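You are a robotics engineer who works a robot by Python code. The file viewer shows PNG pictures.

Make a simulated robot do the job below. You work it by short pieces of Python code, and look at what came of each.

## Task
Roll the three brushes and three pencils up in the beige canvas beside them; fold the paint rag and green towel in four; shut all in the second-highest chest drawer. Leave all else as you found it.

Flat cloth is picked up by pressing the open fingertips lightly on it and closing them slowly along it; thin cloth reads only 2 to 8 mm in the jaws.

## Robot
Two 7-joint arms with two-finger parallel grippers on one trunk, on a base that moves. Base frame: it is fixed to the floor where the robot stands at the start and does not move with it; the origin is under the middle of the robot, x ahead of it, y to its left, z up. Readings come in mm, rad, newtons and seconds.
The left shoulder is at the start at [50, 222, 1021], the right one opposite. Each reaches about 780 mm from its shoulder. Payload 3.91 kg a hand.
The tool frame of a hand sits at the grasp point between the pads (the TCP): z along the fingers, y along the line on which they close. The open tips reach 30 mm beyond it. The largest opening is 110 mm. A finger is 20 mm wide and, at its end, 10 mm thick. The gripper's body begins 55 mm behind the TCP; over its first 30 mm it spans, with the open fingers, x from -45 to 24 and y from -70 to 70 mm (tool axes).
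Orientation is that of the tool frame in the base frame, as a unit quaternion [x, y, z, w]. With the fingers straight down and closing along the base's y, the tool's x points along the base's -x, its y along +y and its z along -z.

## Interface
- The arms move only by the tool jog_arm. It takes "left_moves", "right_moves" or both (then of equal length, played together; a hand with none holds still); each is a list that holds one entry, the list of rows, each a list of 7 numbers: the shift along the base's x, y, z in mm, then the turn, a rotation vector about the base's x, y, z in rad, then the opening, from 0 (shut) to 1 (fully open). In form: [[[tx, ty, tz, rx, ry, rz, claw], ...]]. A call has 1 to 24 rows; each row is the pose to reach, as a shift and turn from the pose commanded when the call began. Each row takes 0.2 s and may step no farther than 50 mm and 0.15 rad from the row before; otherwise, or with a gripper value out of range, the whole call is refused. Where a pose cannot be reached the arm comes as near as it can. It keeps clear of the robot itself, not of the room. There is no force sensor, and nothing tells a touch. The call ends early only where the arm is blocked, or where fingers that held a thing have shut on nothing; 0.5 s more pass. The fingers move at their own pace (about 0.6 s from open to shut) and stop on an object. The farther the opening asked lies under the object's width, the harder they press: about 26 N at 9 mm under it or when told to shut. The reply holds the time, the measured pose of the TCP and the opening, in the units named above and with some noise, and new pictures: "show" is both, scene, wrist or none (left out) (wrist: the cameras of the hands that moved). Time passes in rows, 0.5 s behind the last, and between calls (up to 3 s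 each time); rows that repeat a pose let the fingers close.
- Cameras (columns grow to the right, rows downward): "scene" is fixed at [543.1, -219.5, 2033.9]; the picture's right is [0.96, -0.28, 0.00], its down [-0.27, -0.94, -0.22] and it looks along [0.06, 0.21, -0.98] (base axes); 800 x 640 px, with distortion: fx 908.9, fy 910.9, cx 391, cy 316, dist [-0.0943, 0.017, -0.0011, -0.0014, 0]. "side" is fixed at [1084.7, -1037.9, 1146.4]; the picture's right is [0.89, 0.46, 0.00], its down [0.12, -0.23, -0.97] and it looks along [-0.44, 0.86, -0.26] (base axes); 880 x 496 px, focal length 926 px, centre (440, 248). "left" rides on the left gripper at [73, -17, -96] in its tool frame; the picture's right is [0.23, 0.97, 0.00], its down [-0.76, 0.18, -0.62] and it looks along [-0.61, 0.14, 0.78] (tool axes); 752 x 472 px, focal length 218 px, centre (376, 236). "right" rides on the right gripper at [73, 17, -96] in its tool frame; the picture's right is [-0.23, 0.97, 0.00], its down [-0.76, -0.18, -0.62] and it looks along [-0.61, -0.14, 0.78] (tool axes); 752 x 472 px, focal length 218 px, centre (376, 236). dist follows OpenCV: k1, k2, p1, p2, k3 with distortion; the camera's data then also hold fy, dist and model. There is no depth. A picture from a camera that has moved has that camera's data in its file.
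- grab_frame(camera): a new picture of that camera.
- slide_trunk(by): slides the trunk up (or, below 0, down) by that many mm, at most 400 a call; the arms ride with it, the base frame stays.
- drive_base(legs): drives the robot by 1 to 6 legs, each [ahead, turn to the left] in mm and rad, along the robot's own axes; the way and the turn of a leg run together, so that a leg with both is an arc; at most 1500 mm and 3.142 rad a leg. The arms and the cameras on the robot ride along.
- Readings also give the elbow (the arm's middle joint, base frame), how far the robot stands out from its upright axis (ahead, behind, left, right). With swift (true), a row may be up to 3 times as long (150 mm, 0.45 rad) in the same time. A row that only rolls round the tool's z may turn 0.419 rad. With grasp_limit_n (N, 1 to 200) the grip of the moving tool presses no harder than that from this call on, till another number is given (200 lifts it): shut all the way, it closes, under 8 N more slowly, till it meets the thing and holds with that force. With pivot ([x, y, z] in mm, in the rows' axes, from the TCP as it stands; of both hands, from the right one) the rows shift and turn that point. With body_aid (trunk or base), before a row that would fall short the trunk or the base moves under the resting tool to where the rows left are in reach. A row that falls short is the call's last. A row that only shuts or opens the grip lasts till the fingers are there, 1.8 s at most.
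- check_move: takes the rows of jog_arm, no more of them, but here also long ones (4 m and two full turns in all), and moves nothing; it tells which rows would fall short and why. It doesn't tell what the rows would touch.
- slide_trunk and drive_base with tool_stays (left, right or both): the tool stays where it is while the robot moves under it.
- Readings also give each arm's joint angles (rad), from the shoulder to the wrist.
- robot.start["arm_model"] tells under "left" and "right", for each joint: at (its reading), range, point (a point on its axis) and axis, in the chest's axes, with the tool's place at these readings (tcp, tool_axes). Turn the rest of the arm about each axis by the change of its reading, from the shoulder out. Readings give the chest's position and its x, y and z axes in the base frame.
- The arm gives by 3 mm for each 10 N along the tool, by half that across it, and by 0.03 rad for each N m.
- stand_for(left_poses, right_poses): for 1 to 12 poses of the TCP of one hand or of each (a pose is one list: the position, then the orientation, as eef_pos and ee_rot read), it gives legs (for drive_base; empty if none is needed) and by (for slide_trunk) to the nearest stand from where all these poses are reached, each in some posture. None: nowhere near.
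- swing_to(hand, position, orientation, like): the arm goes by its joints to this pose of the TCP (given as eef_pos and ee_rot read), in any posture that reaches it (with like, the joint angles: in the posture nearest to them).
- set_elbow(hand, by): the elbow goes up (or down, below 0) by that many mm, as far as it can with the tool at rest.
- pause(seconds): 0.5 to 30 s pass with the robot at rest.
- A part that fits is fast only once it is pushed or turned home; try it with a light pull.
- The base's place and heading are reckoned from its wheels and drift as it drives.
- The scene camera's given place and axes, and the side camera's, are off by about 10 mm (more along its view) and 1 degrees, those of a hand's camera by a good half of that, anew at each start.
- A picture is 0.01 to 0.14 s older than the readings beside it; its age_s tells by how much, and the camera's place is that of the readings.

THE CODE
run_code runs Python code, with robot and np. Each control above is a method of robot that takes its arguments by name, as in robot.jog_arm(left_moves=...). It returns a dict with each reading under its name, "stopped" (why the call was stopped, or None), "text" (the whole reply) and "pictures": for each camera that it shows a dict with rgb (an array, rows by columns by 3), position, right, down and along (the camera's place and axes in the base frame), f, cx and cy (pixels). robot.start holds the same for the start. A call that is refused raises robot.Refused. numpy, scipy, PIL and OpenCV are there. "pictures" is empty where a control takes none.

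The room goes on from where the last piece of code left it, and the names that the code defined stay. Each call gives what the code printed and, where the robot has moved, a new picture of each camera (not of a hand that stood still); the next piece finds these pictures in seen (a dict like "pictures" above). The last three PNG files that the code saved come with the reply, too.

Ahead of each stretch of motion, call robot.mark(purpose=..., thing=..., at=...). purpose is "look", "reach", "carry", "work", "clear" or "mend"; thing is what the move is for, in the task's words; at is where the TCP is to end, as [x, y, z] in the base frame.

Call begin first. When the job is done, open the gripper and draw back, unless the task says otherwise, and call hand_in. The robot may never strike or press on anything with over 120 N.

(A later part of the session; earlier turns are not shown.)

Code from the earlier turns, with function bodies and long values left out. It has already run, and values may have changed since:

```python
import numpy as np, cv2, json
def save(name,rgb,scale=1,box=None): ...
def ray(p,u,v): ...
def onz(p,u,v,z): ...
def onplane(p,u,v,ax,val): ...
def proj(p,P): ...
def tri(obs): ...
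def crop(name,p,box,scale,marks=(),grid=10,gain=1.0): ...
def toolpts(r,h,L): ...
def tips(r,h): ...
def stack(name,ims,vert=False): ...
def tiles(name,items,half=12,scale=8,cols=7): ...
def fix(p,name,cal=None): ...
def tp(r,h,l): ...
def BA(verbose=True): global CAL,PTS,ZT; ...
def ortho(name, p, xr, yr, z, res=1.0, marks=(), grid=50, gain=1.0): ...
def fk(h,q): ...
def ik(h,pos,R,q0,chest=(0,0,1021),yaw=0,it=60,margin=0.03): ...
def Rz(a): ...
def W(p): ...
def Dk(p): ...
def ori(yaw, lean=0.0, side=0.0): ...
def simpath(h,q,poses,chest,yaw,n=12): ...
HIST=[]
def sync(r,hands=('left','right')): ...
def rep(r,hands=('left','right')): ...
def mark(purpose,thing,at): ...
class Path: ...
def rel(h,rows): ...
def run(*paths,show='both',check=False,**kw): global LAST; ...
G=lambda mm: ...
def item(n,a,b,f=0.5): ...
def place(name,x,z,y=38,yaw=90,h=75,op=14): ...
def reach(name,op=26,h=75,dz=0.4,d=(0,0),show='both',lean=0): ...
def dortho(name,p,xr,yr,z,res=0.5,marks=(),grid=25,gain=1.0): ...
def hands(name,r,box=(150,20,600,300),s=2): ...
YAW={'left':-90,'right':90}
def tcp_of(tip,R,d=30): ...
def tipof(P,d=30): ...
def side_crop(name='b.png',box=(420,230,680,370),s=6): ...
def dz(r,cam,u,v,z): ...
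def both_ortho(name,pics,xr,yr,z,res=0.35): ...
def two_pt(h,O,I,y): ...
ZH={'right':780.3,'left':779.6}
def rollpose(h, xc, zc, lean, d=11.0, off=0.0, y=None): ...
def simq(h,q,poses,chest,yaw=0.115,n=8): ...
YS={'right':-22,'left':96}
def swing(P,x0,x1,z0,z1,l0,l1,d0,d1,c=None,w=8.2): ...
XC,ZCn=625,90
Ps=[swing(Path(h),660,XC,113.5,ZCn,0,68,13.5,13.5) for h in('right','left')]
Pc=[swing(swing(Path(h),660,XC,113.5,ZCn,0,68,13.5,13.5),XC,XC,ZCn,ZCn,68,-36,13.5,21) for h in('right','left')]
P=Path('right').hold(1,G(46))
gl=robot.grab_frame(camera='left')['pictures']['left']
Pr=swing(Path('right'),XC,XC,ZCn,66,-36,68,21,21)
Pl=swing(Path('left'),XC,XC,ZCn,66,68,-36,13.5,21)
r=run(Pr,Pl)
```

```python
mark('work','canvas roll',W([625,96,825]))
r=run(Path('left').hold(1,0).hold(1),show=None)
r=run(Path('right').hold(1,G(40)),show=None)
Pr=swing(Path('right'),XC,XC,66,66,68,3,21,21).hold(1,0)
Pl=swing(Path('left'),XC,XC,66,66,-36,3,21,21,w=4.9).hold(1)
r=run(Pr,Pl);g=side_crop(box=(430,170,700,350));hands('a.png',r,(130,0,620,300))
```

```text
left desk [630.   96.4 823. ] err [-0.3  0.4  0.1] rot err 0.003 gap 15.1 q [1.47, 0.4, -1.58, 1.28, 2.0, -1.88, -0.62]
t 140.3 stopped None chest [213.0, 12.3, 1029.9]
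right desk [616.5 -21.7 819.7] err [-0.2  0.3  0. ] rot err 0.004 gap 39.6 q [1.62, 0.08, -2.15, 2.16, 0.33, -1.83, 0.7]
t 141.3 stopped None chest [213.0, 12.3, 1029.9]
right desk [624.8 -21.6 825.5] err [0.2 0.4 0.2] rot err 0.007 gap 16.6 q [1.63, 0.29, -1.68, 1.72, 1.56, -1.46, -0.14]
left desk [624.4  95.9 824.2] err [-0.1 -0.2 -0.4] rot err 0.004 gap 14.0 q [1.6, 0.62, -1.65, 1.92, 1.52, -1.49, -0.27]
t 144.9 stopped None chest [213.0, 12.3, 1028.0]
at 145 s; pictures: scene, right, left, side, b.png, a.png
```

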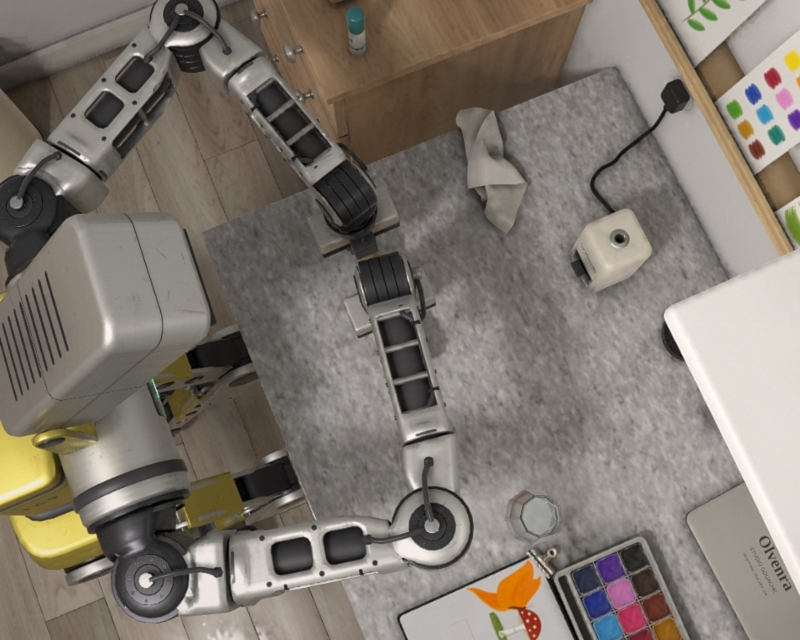

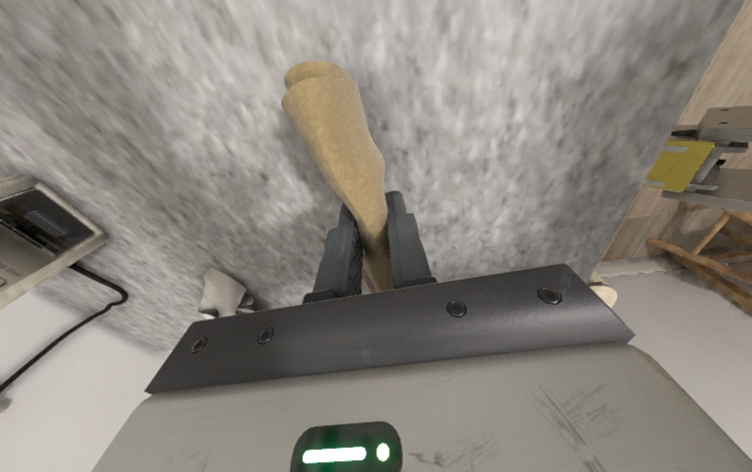

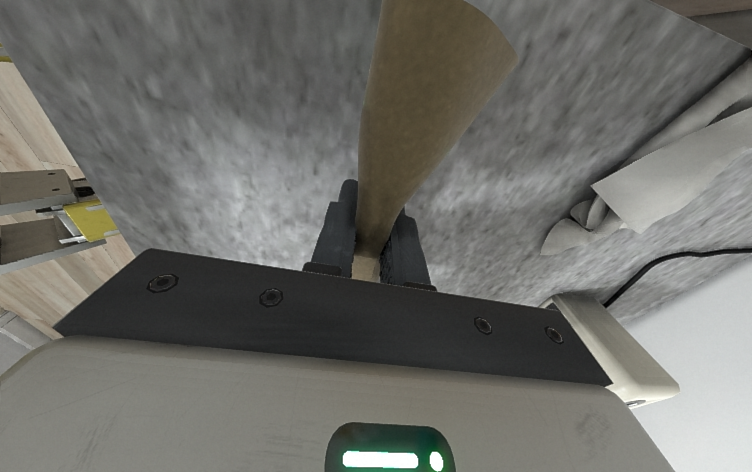

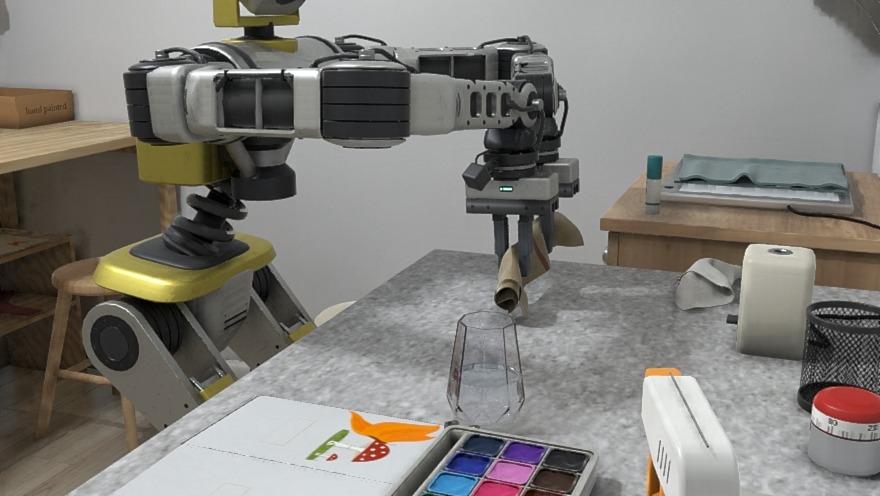

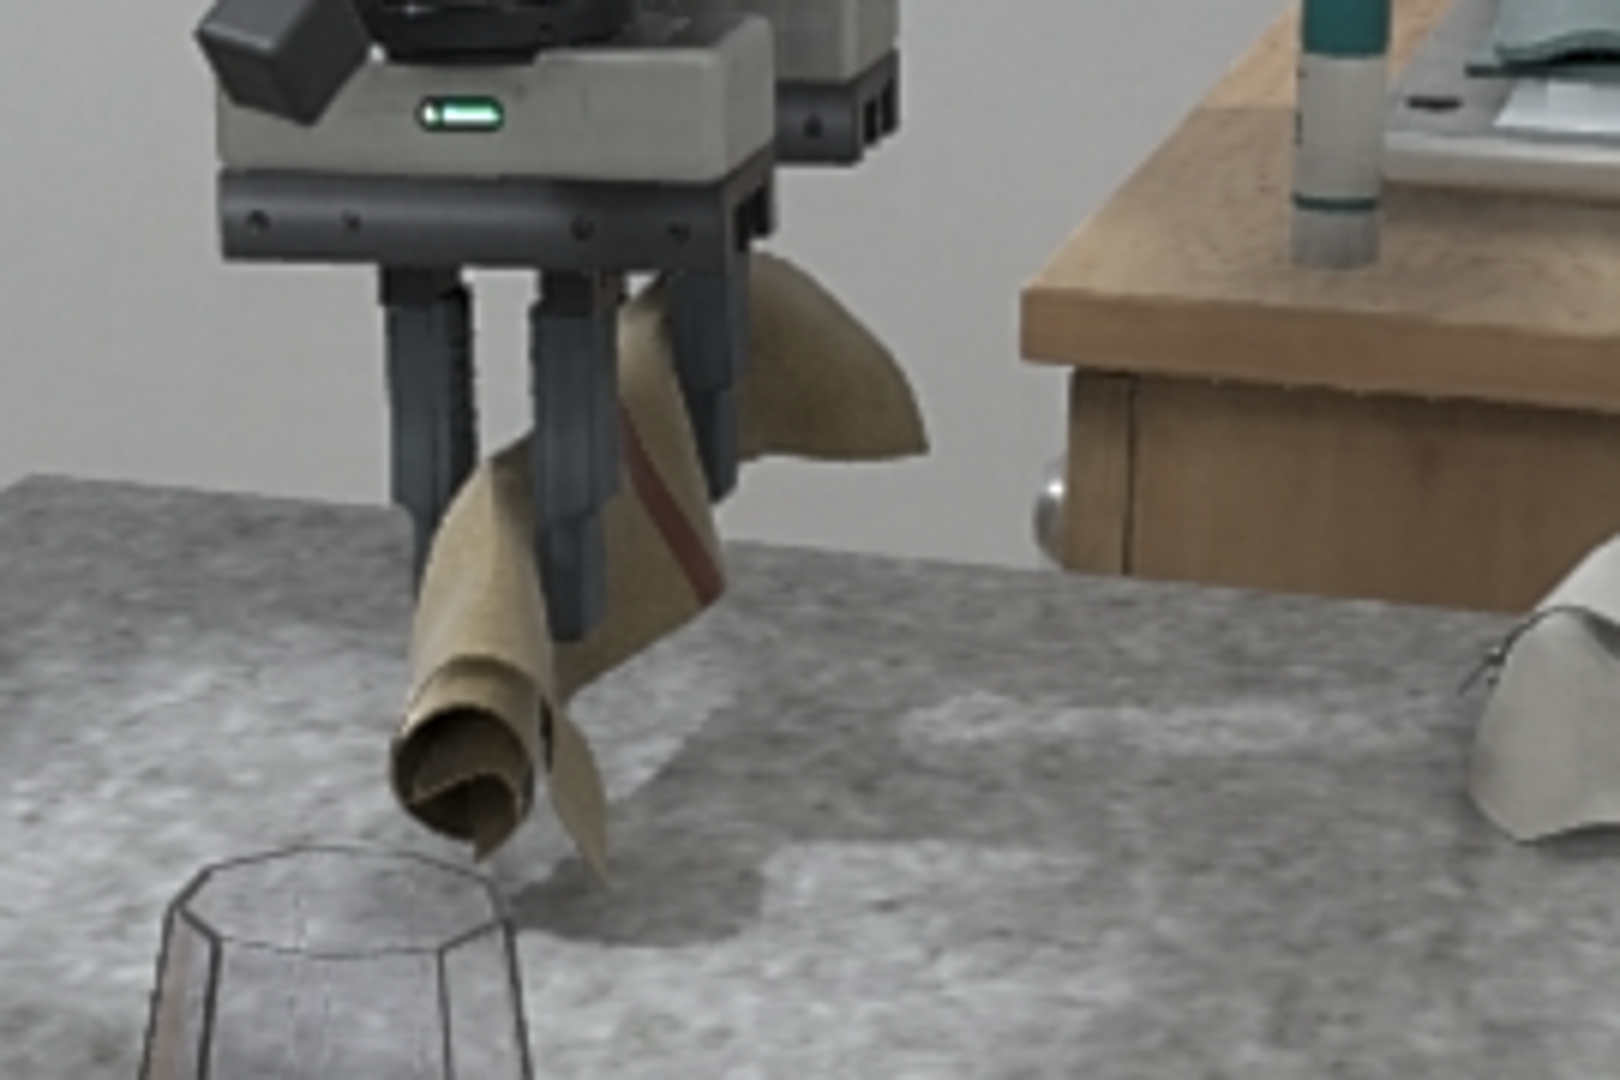

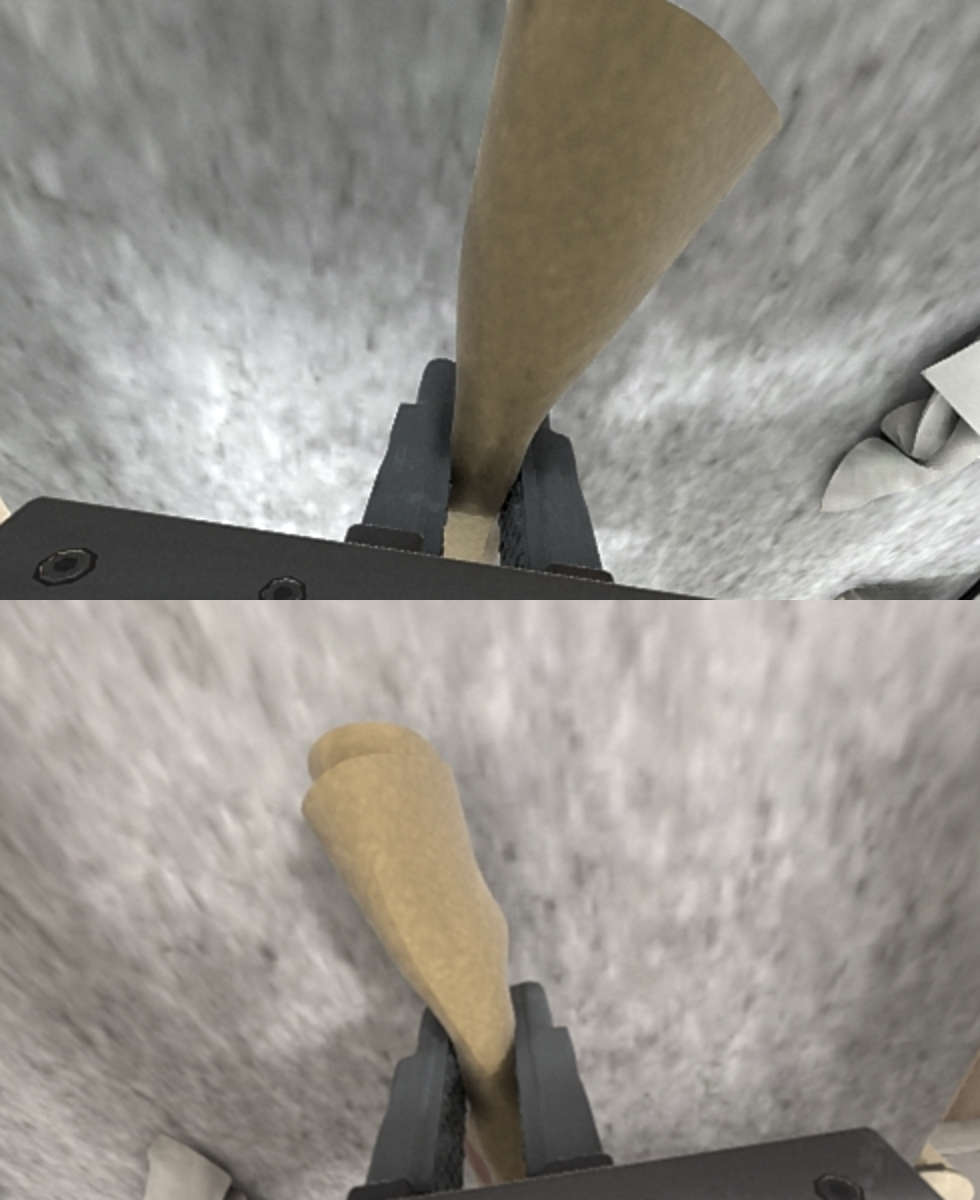

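```python
def rear_corner(h,x,z,lean,gap):
    # pose with the rear finger's outer tip corner at (x, z over the desk)
    a=np.radians(lean);n=np.array([np.cos(a),0,np.sin(a)]);R=ori(YAW[h],lean)
    return tcp_of(np.array([x,YS[h],ZH[h]-30+z])-n*(gap/2+10),R),R
mark('carry','canvas roll',W([470,-22,805]))
Ps=[]
for h,dzz in(('right',15),('left',0)):
    P=Path(h);p,R=rear_corner(h,448,28+dzz,-30,15)
    P.to(p,R,via=[[540,YS[h],835+dzz]],n=8)
    P.to(*rear_corner(h,462,8+dzz,-30,15),n=2).to(*rear_corner(h,474,2+dzz,-30,15),n=2).hold(1)
    Ps.append(P)
run(*Ps,check=True)
r=run(*Ps);g=side_crop(box=(330,190,600,370));hands('a.png',r,(130,0,620,300))
```

```text
check 13 rows: every row is in reach
right desk [473.7 -22.4 801.6] err [-0.1 -0.4 -0.4] rot err 0.008 gap 14.4 q [1.44, 0.32, -1.64, 1.88, 1.94, -1.51, -0.03]
left desk [473.   96.2 786.7] err [-0.8  0.1  0.4] rot err 0.005 gap 14.8 q [1.41, 0.66, -1.67, 2.07, 1.88, -1.54, -0.18]
t 148.3 stopped None chest [212.9, 12.2, 1028.6]
at 148 s; pictures: scene, right, left, side, b.png, a.png
```

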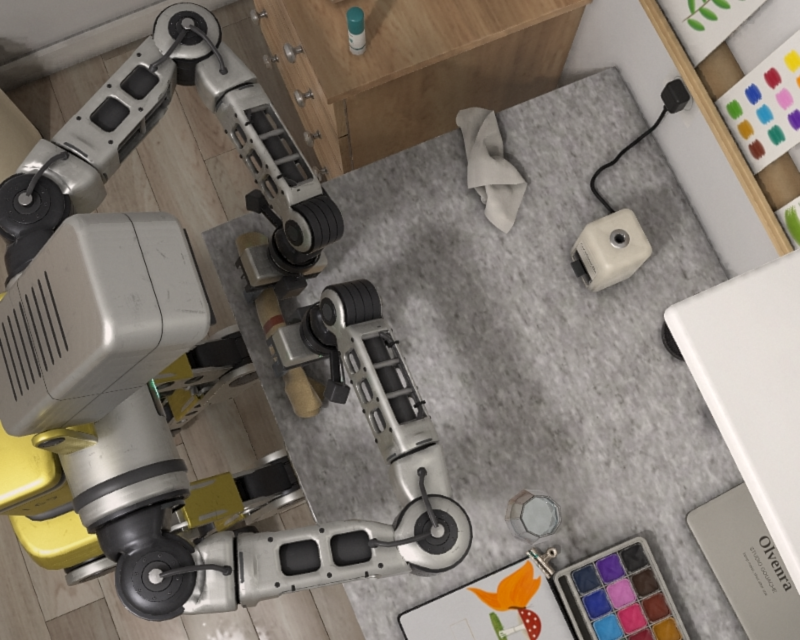

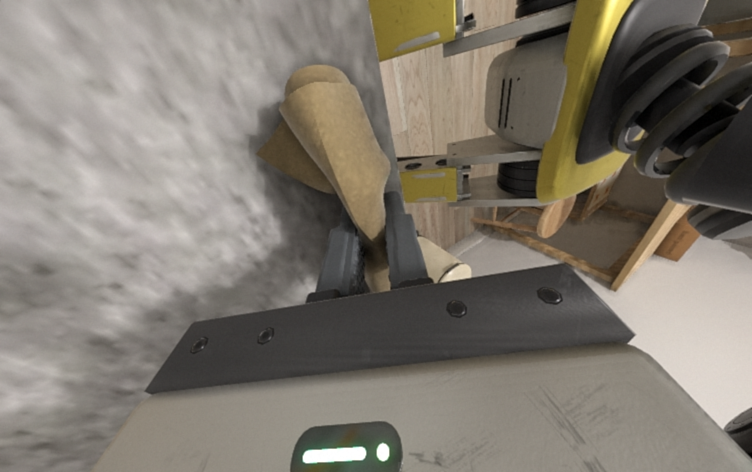

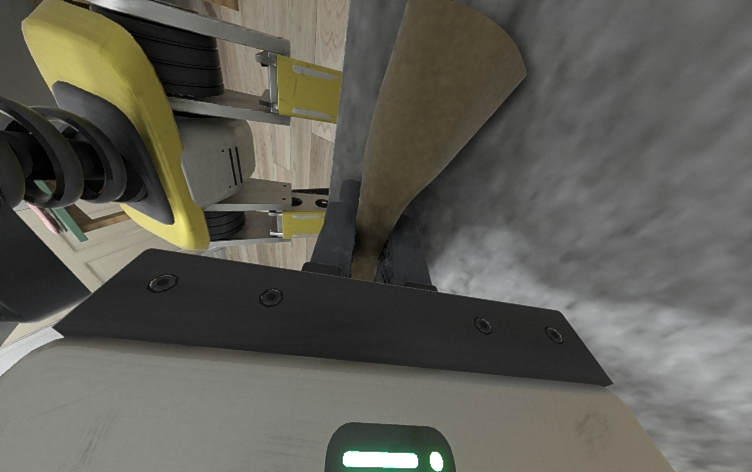

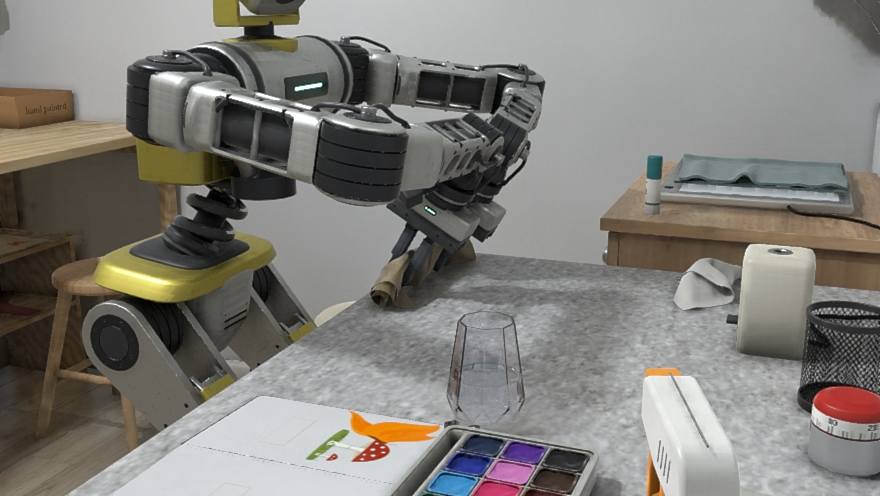

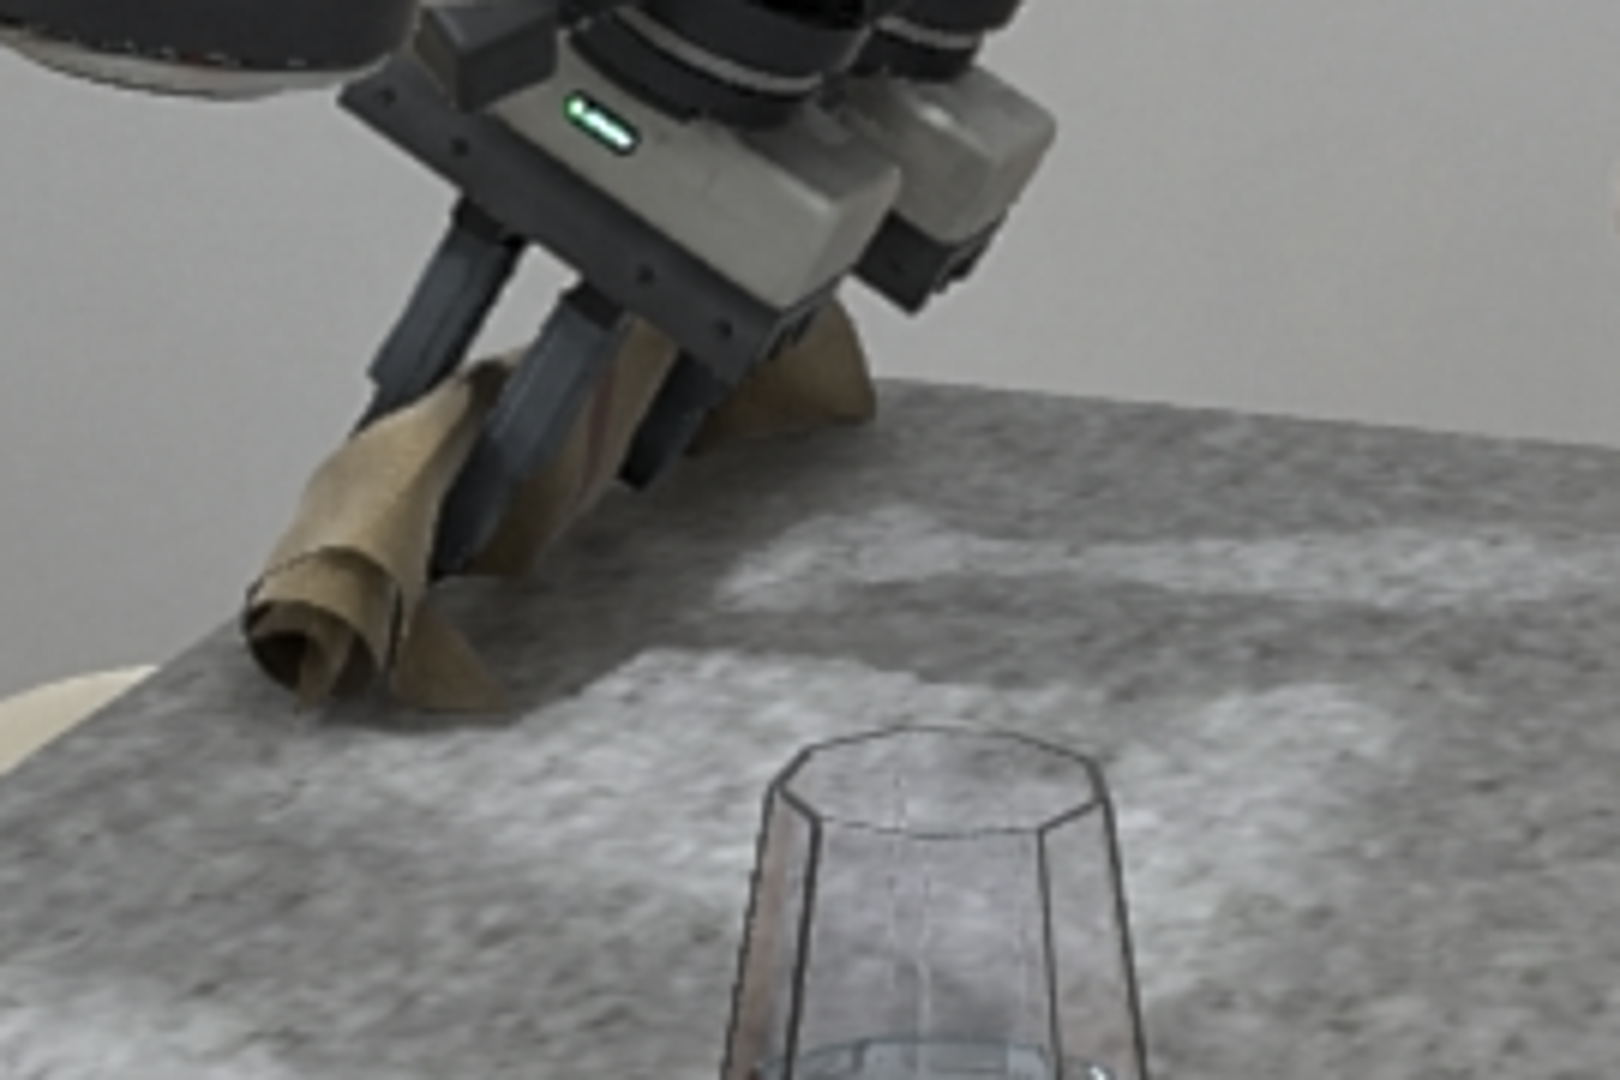

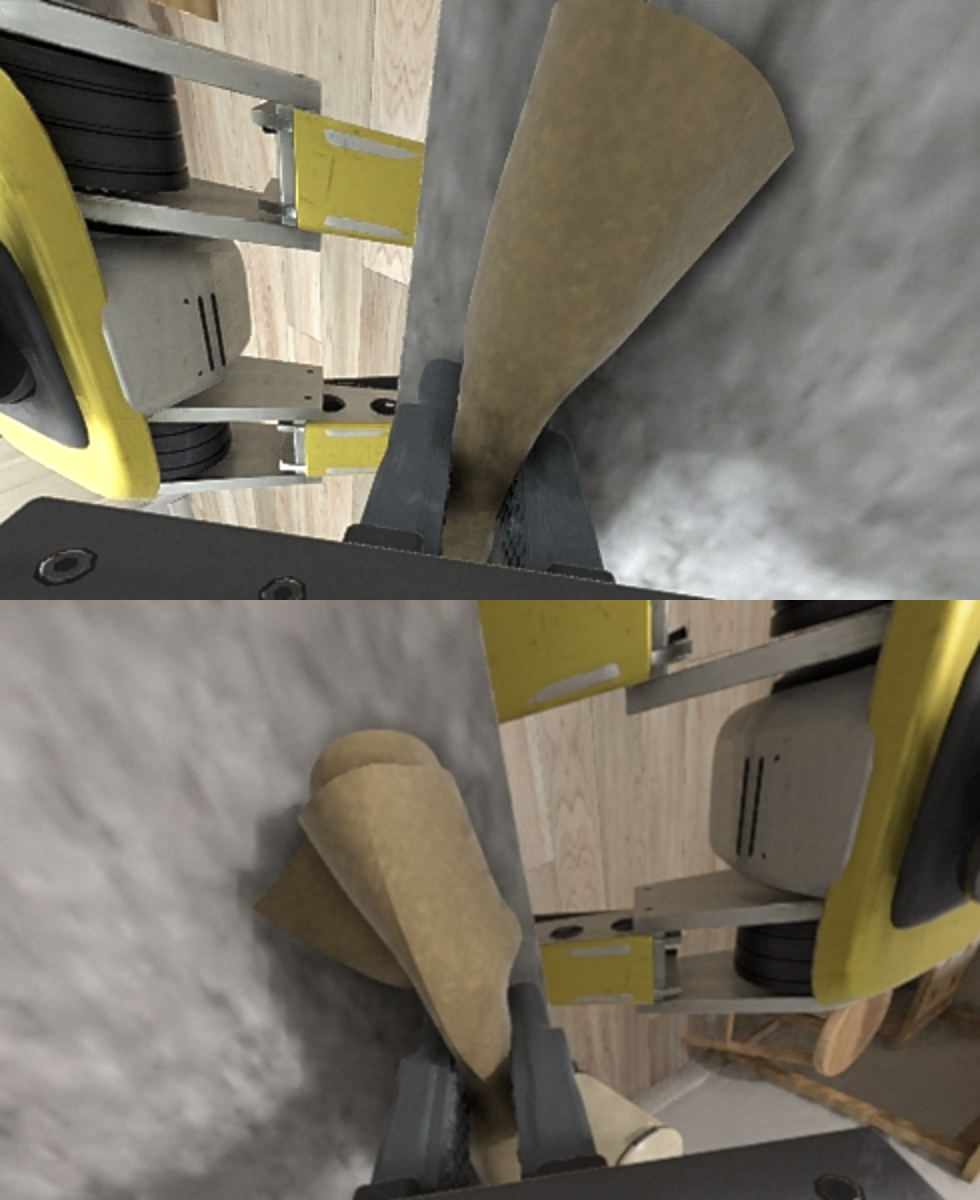

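```python
mark('carry','canvas roll',W([490,-22,795]))
Ps=[]
for h,dzz in(('right',7),('left',0)):
    P=Path(h);P.to(*rear_corner(h,489,1.8+dzz,-30,15),n=3);Ps.append(P)
r=run(*Ps,show=None)
mark('clear','canvas roll',W([560,-22,870]))
Ps=[]
for h,dzz in(('right',7),('left',0)):
    P=Path(h);P.c=G(15)
    P.to(*rear_corner(h,499,1.8+dzz*0.6,-30,28),G(28),n=2)
    P.to(*rear_corner(h,527,2.5+dzz*0.3,-24,62),G(62),n=5)
    P.to([560,YS[h],872],ori(YAW[h],0),via=[P.p+[15,0,45]],n=5)
    Ps.append(P)
r=run(*Ps);g=side_crop(box=(330,220,600,370))
dortho('c.png',fix(r['pictures']['scene'],'scene'),(410,560),(-160,240),765,0.35)
both_ortho('a.png',r['pictures'],(410,560),(-140,220),762,0.3)
```

```text
right desk [488.4 -22.2 794.2] err [-0.4 -0.3  0.4] rot err 0.006 gap 14.0 q [1.42, 0.31, -1.64, 1.82, 1.93, -1.53, -0.09]
left desk [488.5  96.3 785.5] err [-0.3  0.2 -0.6] rot err 0.007 gap 14.8 q [1.41, 0.65, -1.66, 2.01, 1.89, -1.57, -0.23]
t 149.4 stopped None chest [212.9, 12.3, 1028.6]
right desk [560.6 -21.8 872.2] err [0.6 0.3 0.2] rot err 0.004 gap 61.9 q [1.7, 0.32, -1.59, 1.92, 1.7, -1.54, 0.02]
left desk [560.9  96.3 872.6] err [0.9 0.4 0.6] rot err 0.003 gap 61.9 q [1.68, 0.68, -1.56, 2.13, 1.68, -1.59, -0.12]
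t 152.4 stopped None chest [213.0, 12.3, 1028.5]
at 152 s; pictures: scene, right, left, side, b.png, c.png, a.png
```

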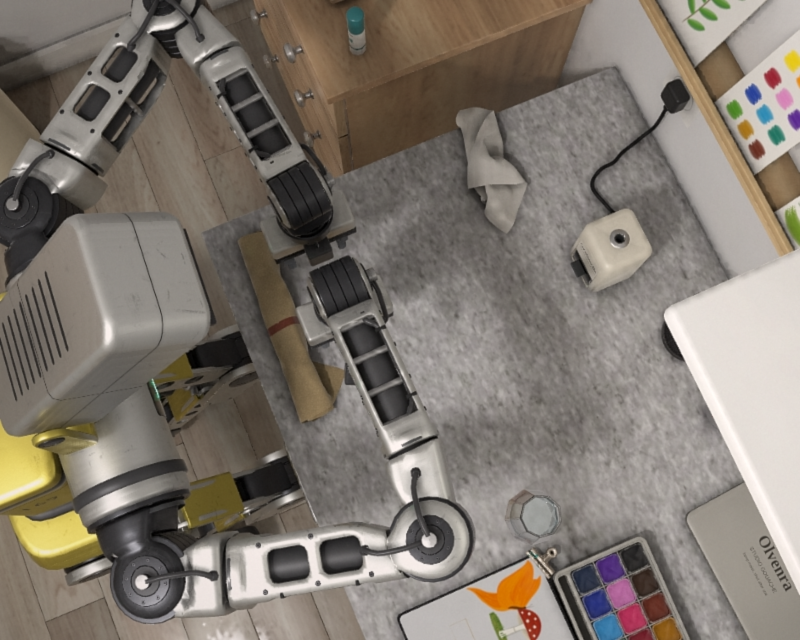

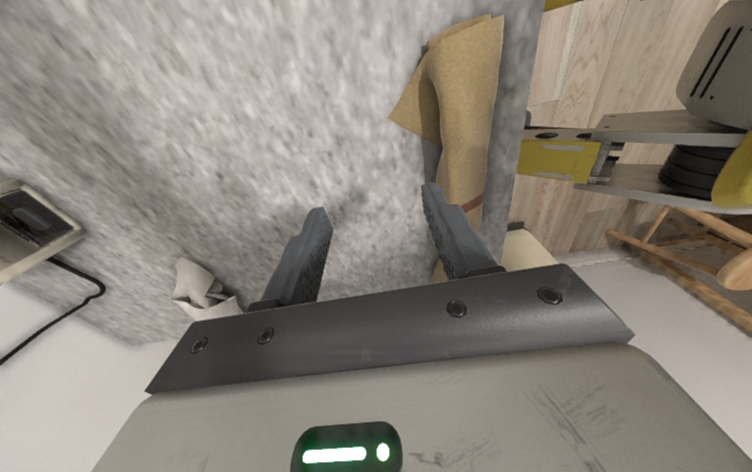

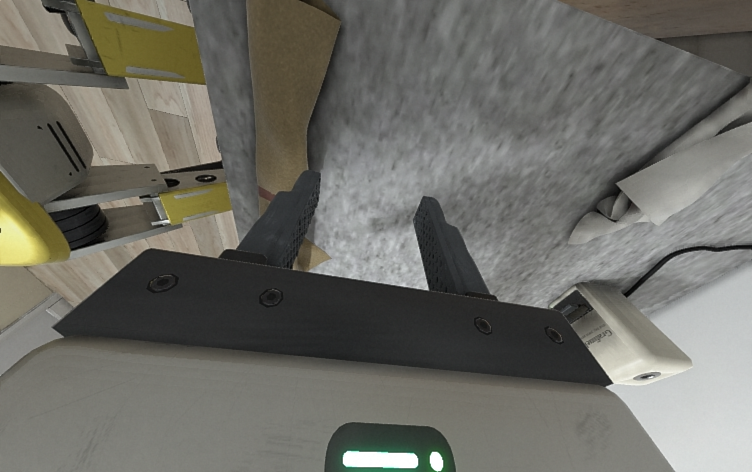

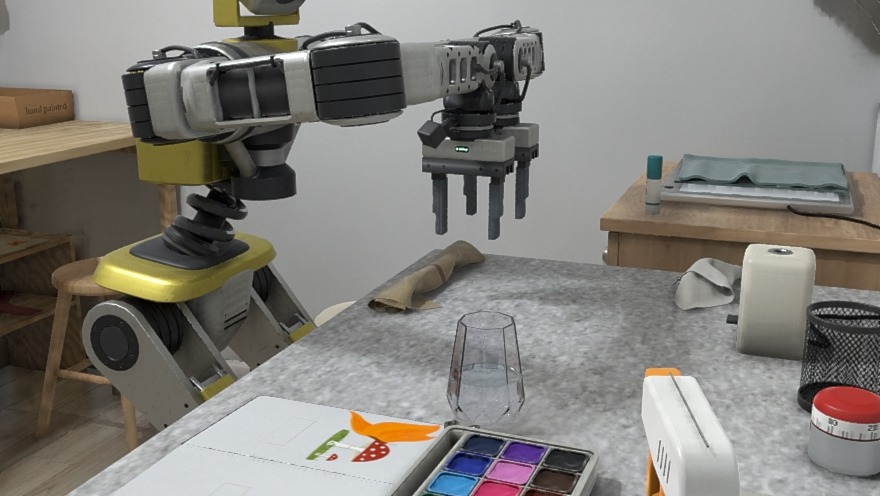

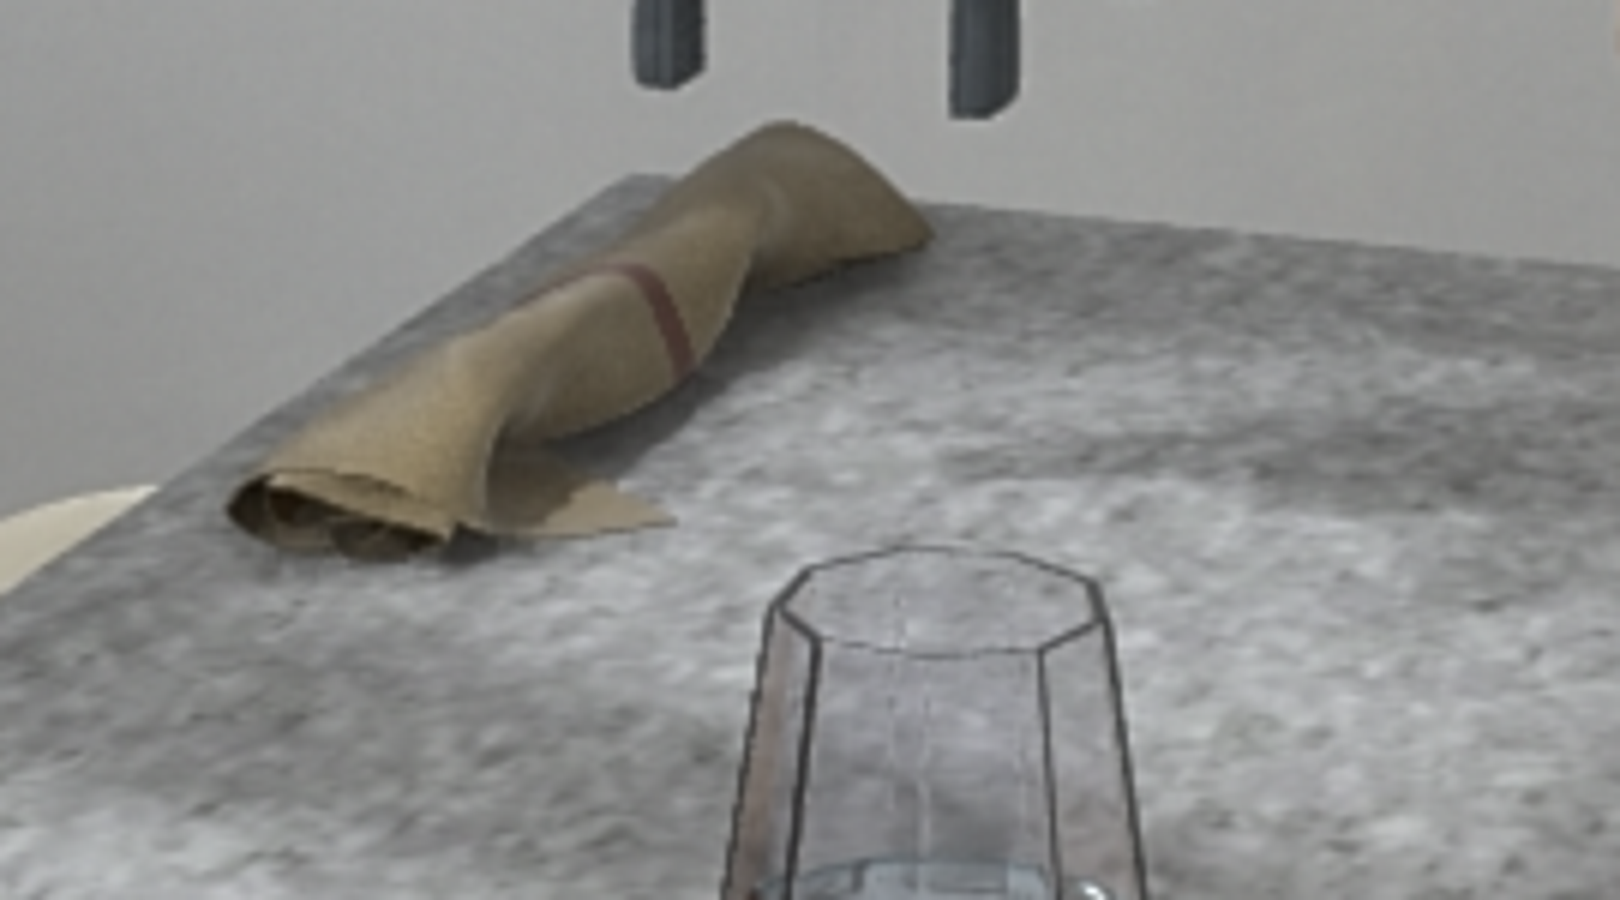

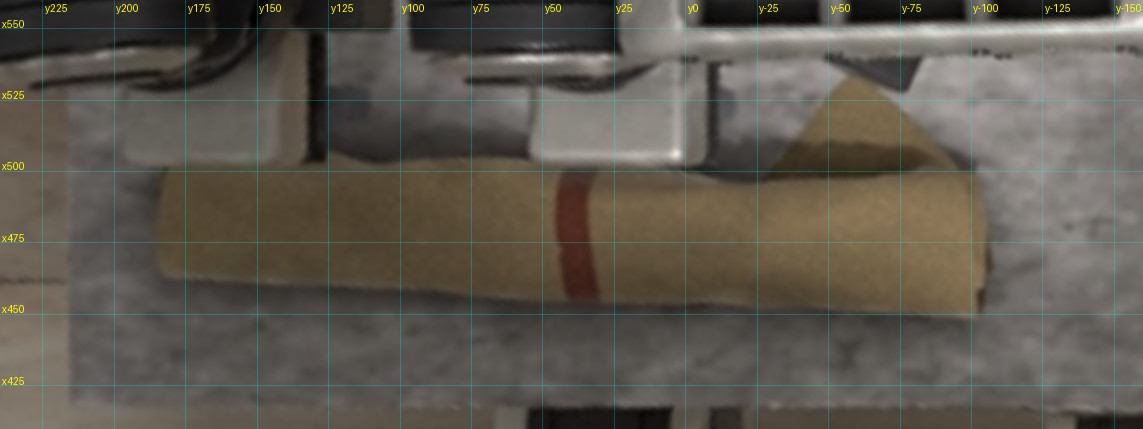

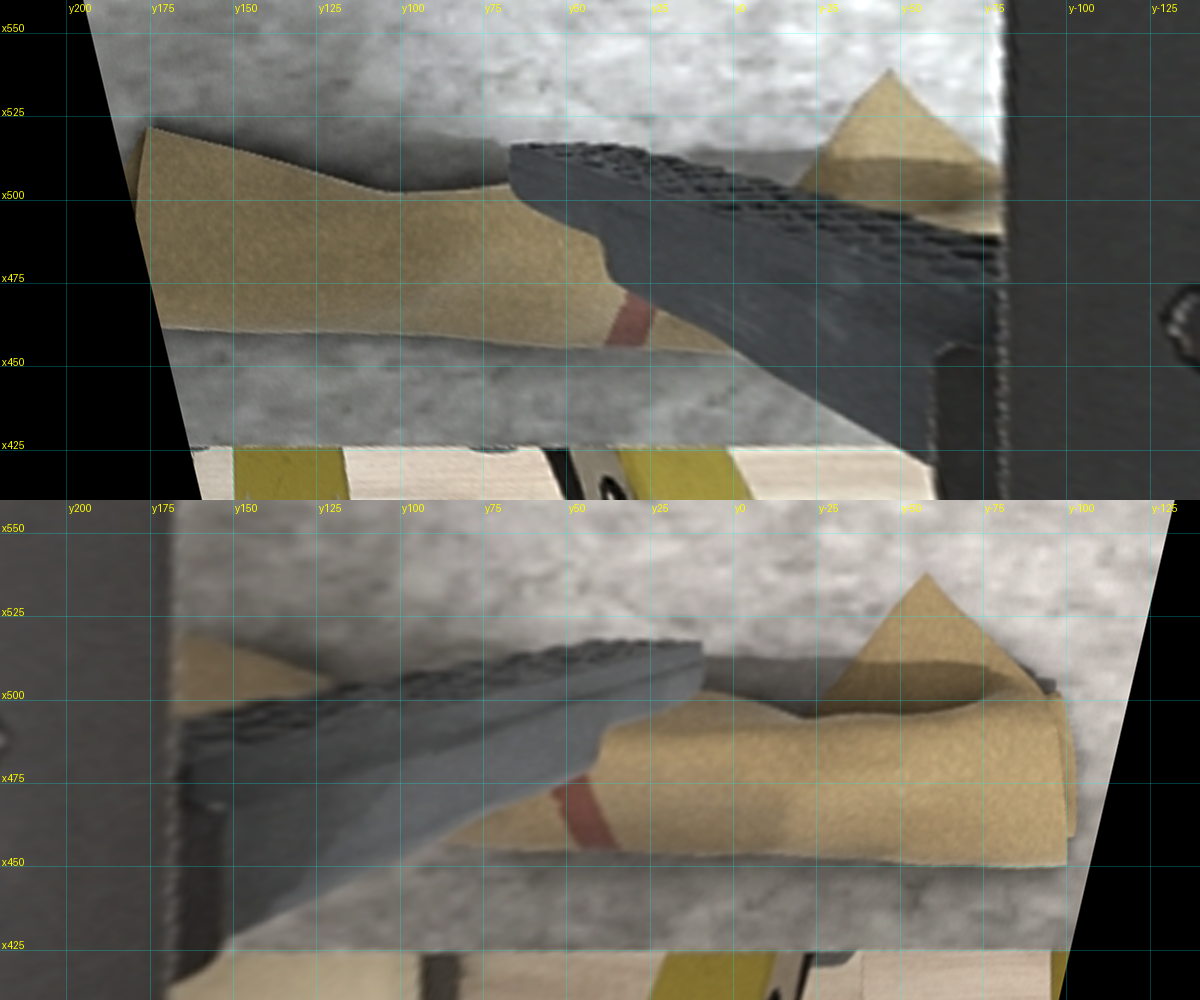

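```python
for i,r in enumerate(HIST):
    if 'left' in r['pictures']:
        p=fix(r['pictures']['left'],'left');print(i,r['clock'],Dk(p['position']),proj(p,W([855,150,770])))
```

```text
13 65.8 [690.5 174.9 872.7] [657.2 208.2]
14 67.8 [679.8 175.  873. ] [673.7 211.8]
15 69.8 [607.9 175.6 909.4] [587.  161.4]
16 72.3 [512.7 175.8 838.9] [499.8 124. ]
18 75.6 [611.1 165.4 924.1] [688.2 182.2]
19 79.0 [532.6 165.7 864.3] [607.9 150.4]
20 82.8 [513.3 177.5 860.7] [584.5 156.7]
21 86.8 [659.3 161.7 880.6] [713.9 192.1]
22 90.4 [686.7 161.5 876.4] [685.5 183.6]
23 96.9 [559.7 161.6 809.4] [429.7  90.6]
24 101.4 [561.5 178.1 872.8] [816.2 252.2]
25 103.3 [649.4 178.1 943.5] [610.8 175.9]
26 105.9 [765.6 178.8 893.5] [515.9 168.1]
28 109.6 [700.4 161.8 933.3] [580.5 143.9]
29 119.7 [700.8 161.4 874.3] [666.9 179.4]
30 123.5 [649.1 162.1 971.2] [599.8 145.9]
32 130.1 [519.8 161.1 868.9] [400.1  79.4]
35 138.1 [676.3 162.1 902.7] [1539.6  498.5]
38 144.9 [608.8 161.1 915.5] [680.  173.4]
39 148.3 [510.3 162.  871.2] [-8221.9 -2957.3]
41 152.4 [550.2 161.9 964.4] [692.6 173.9]
at 152 s; pictures: none, as the robot has not moved
```

```python
L=lambda i:HIST[i]['pictures']['left']
stack('a.png',[crop(None,L(26),(400,0,720,280),3,grid=20,gain=1.3),crop(None,L(25),(480,0,752,280),3,grid=20,gain=1.3)])
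stack('b.png',[crop(None,L(15),(470,0,752,260),3,grid=20,gain=1.2),crop(None,L(13),(480,80,752,310),3,grid=20,gain=1.3)])
stack('c.png',[crop(None,HIST[15]['pictures']['right'],(230,235,320,320),7,grid=10,gain=1.1),crop(None,HIST[28]['pictures']['scene'],(440,95,540,245),5,grid=10,gain=1.3),crop(None,seen['side'],(665,245,755,320),7,grid=10,gain=1.1)])
```

```text
at 152 s; pictures: a.png, b.png, c.png
```

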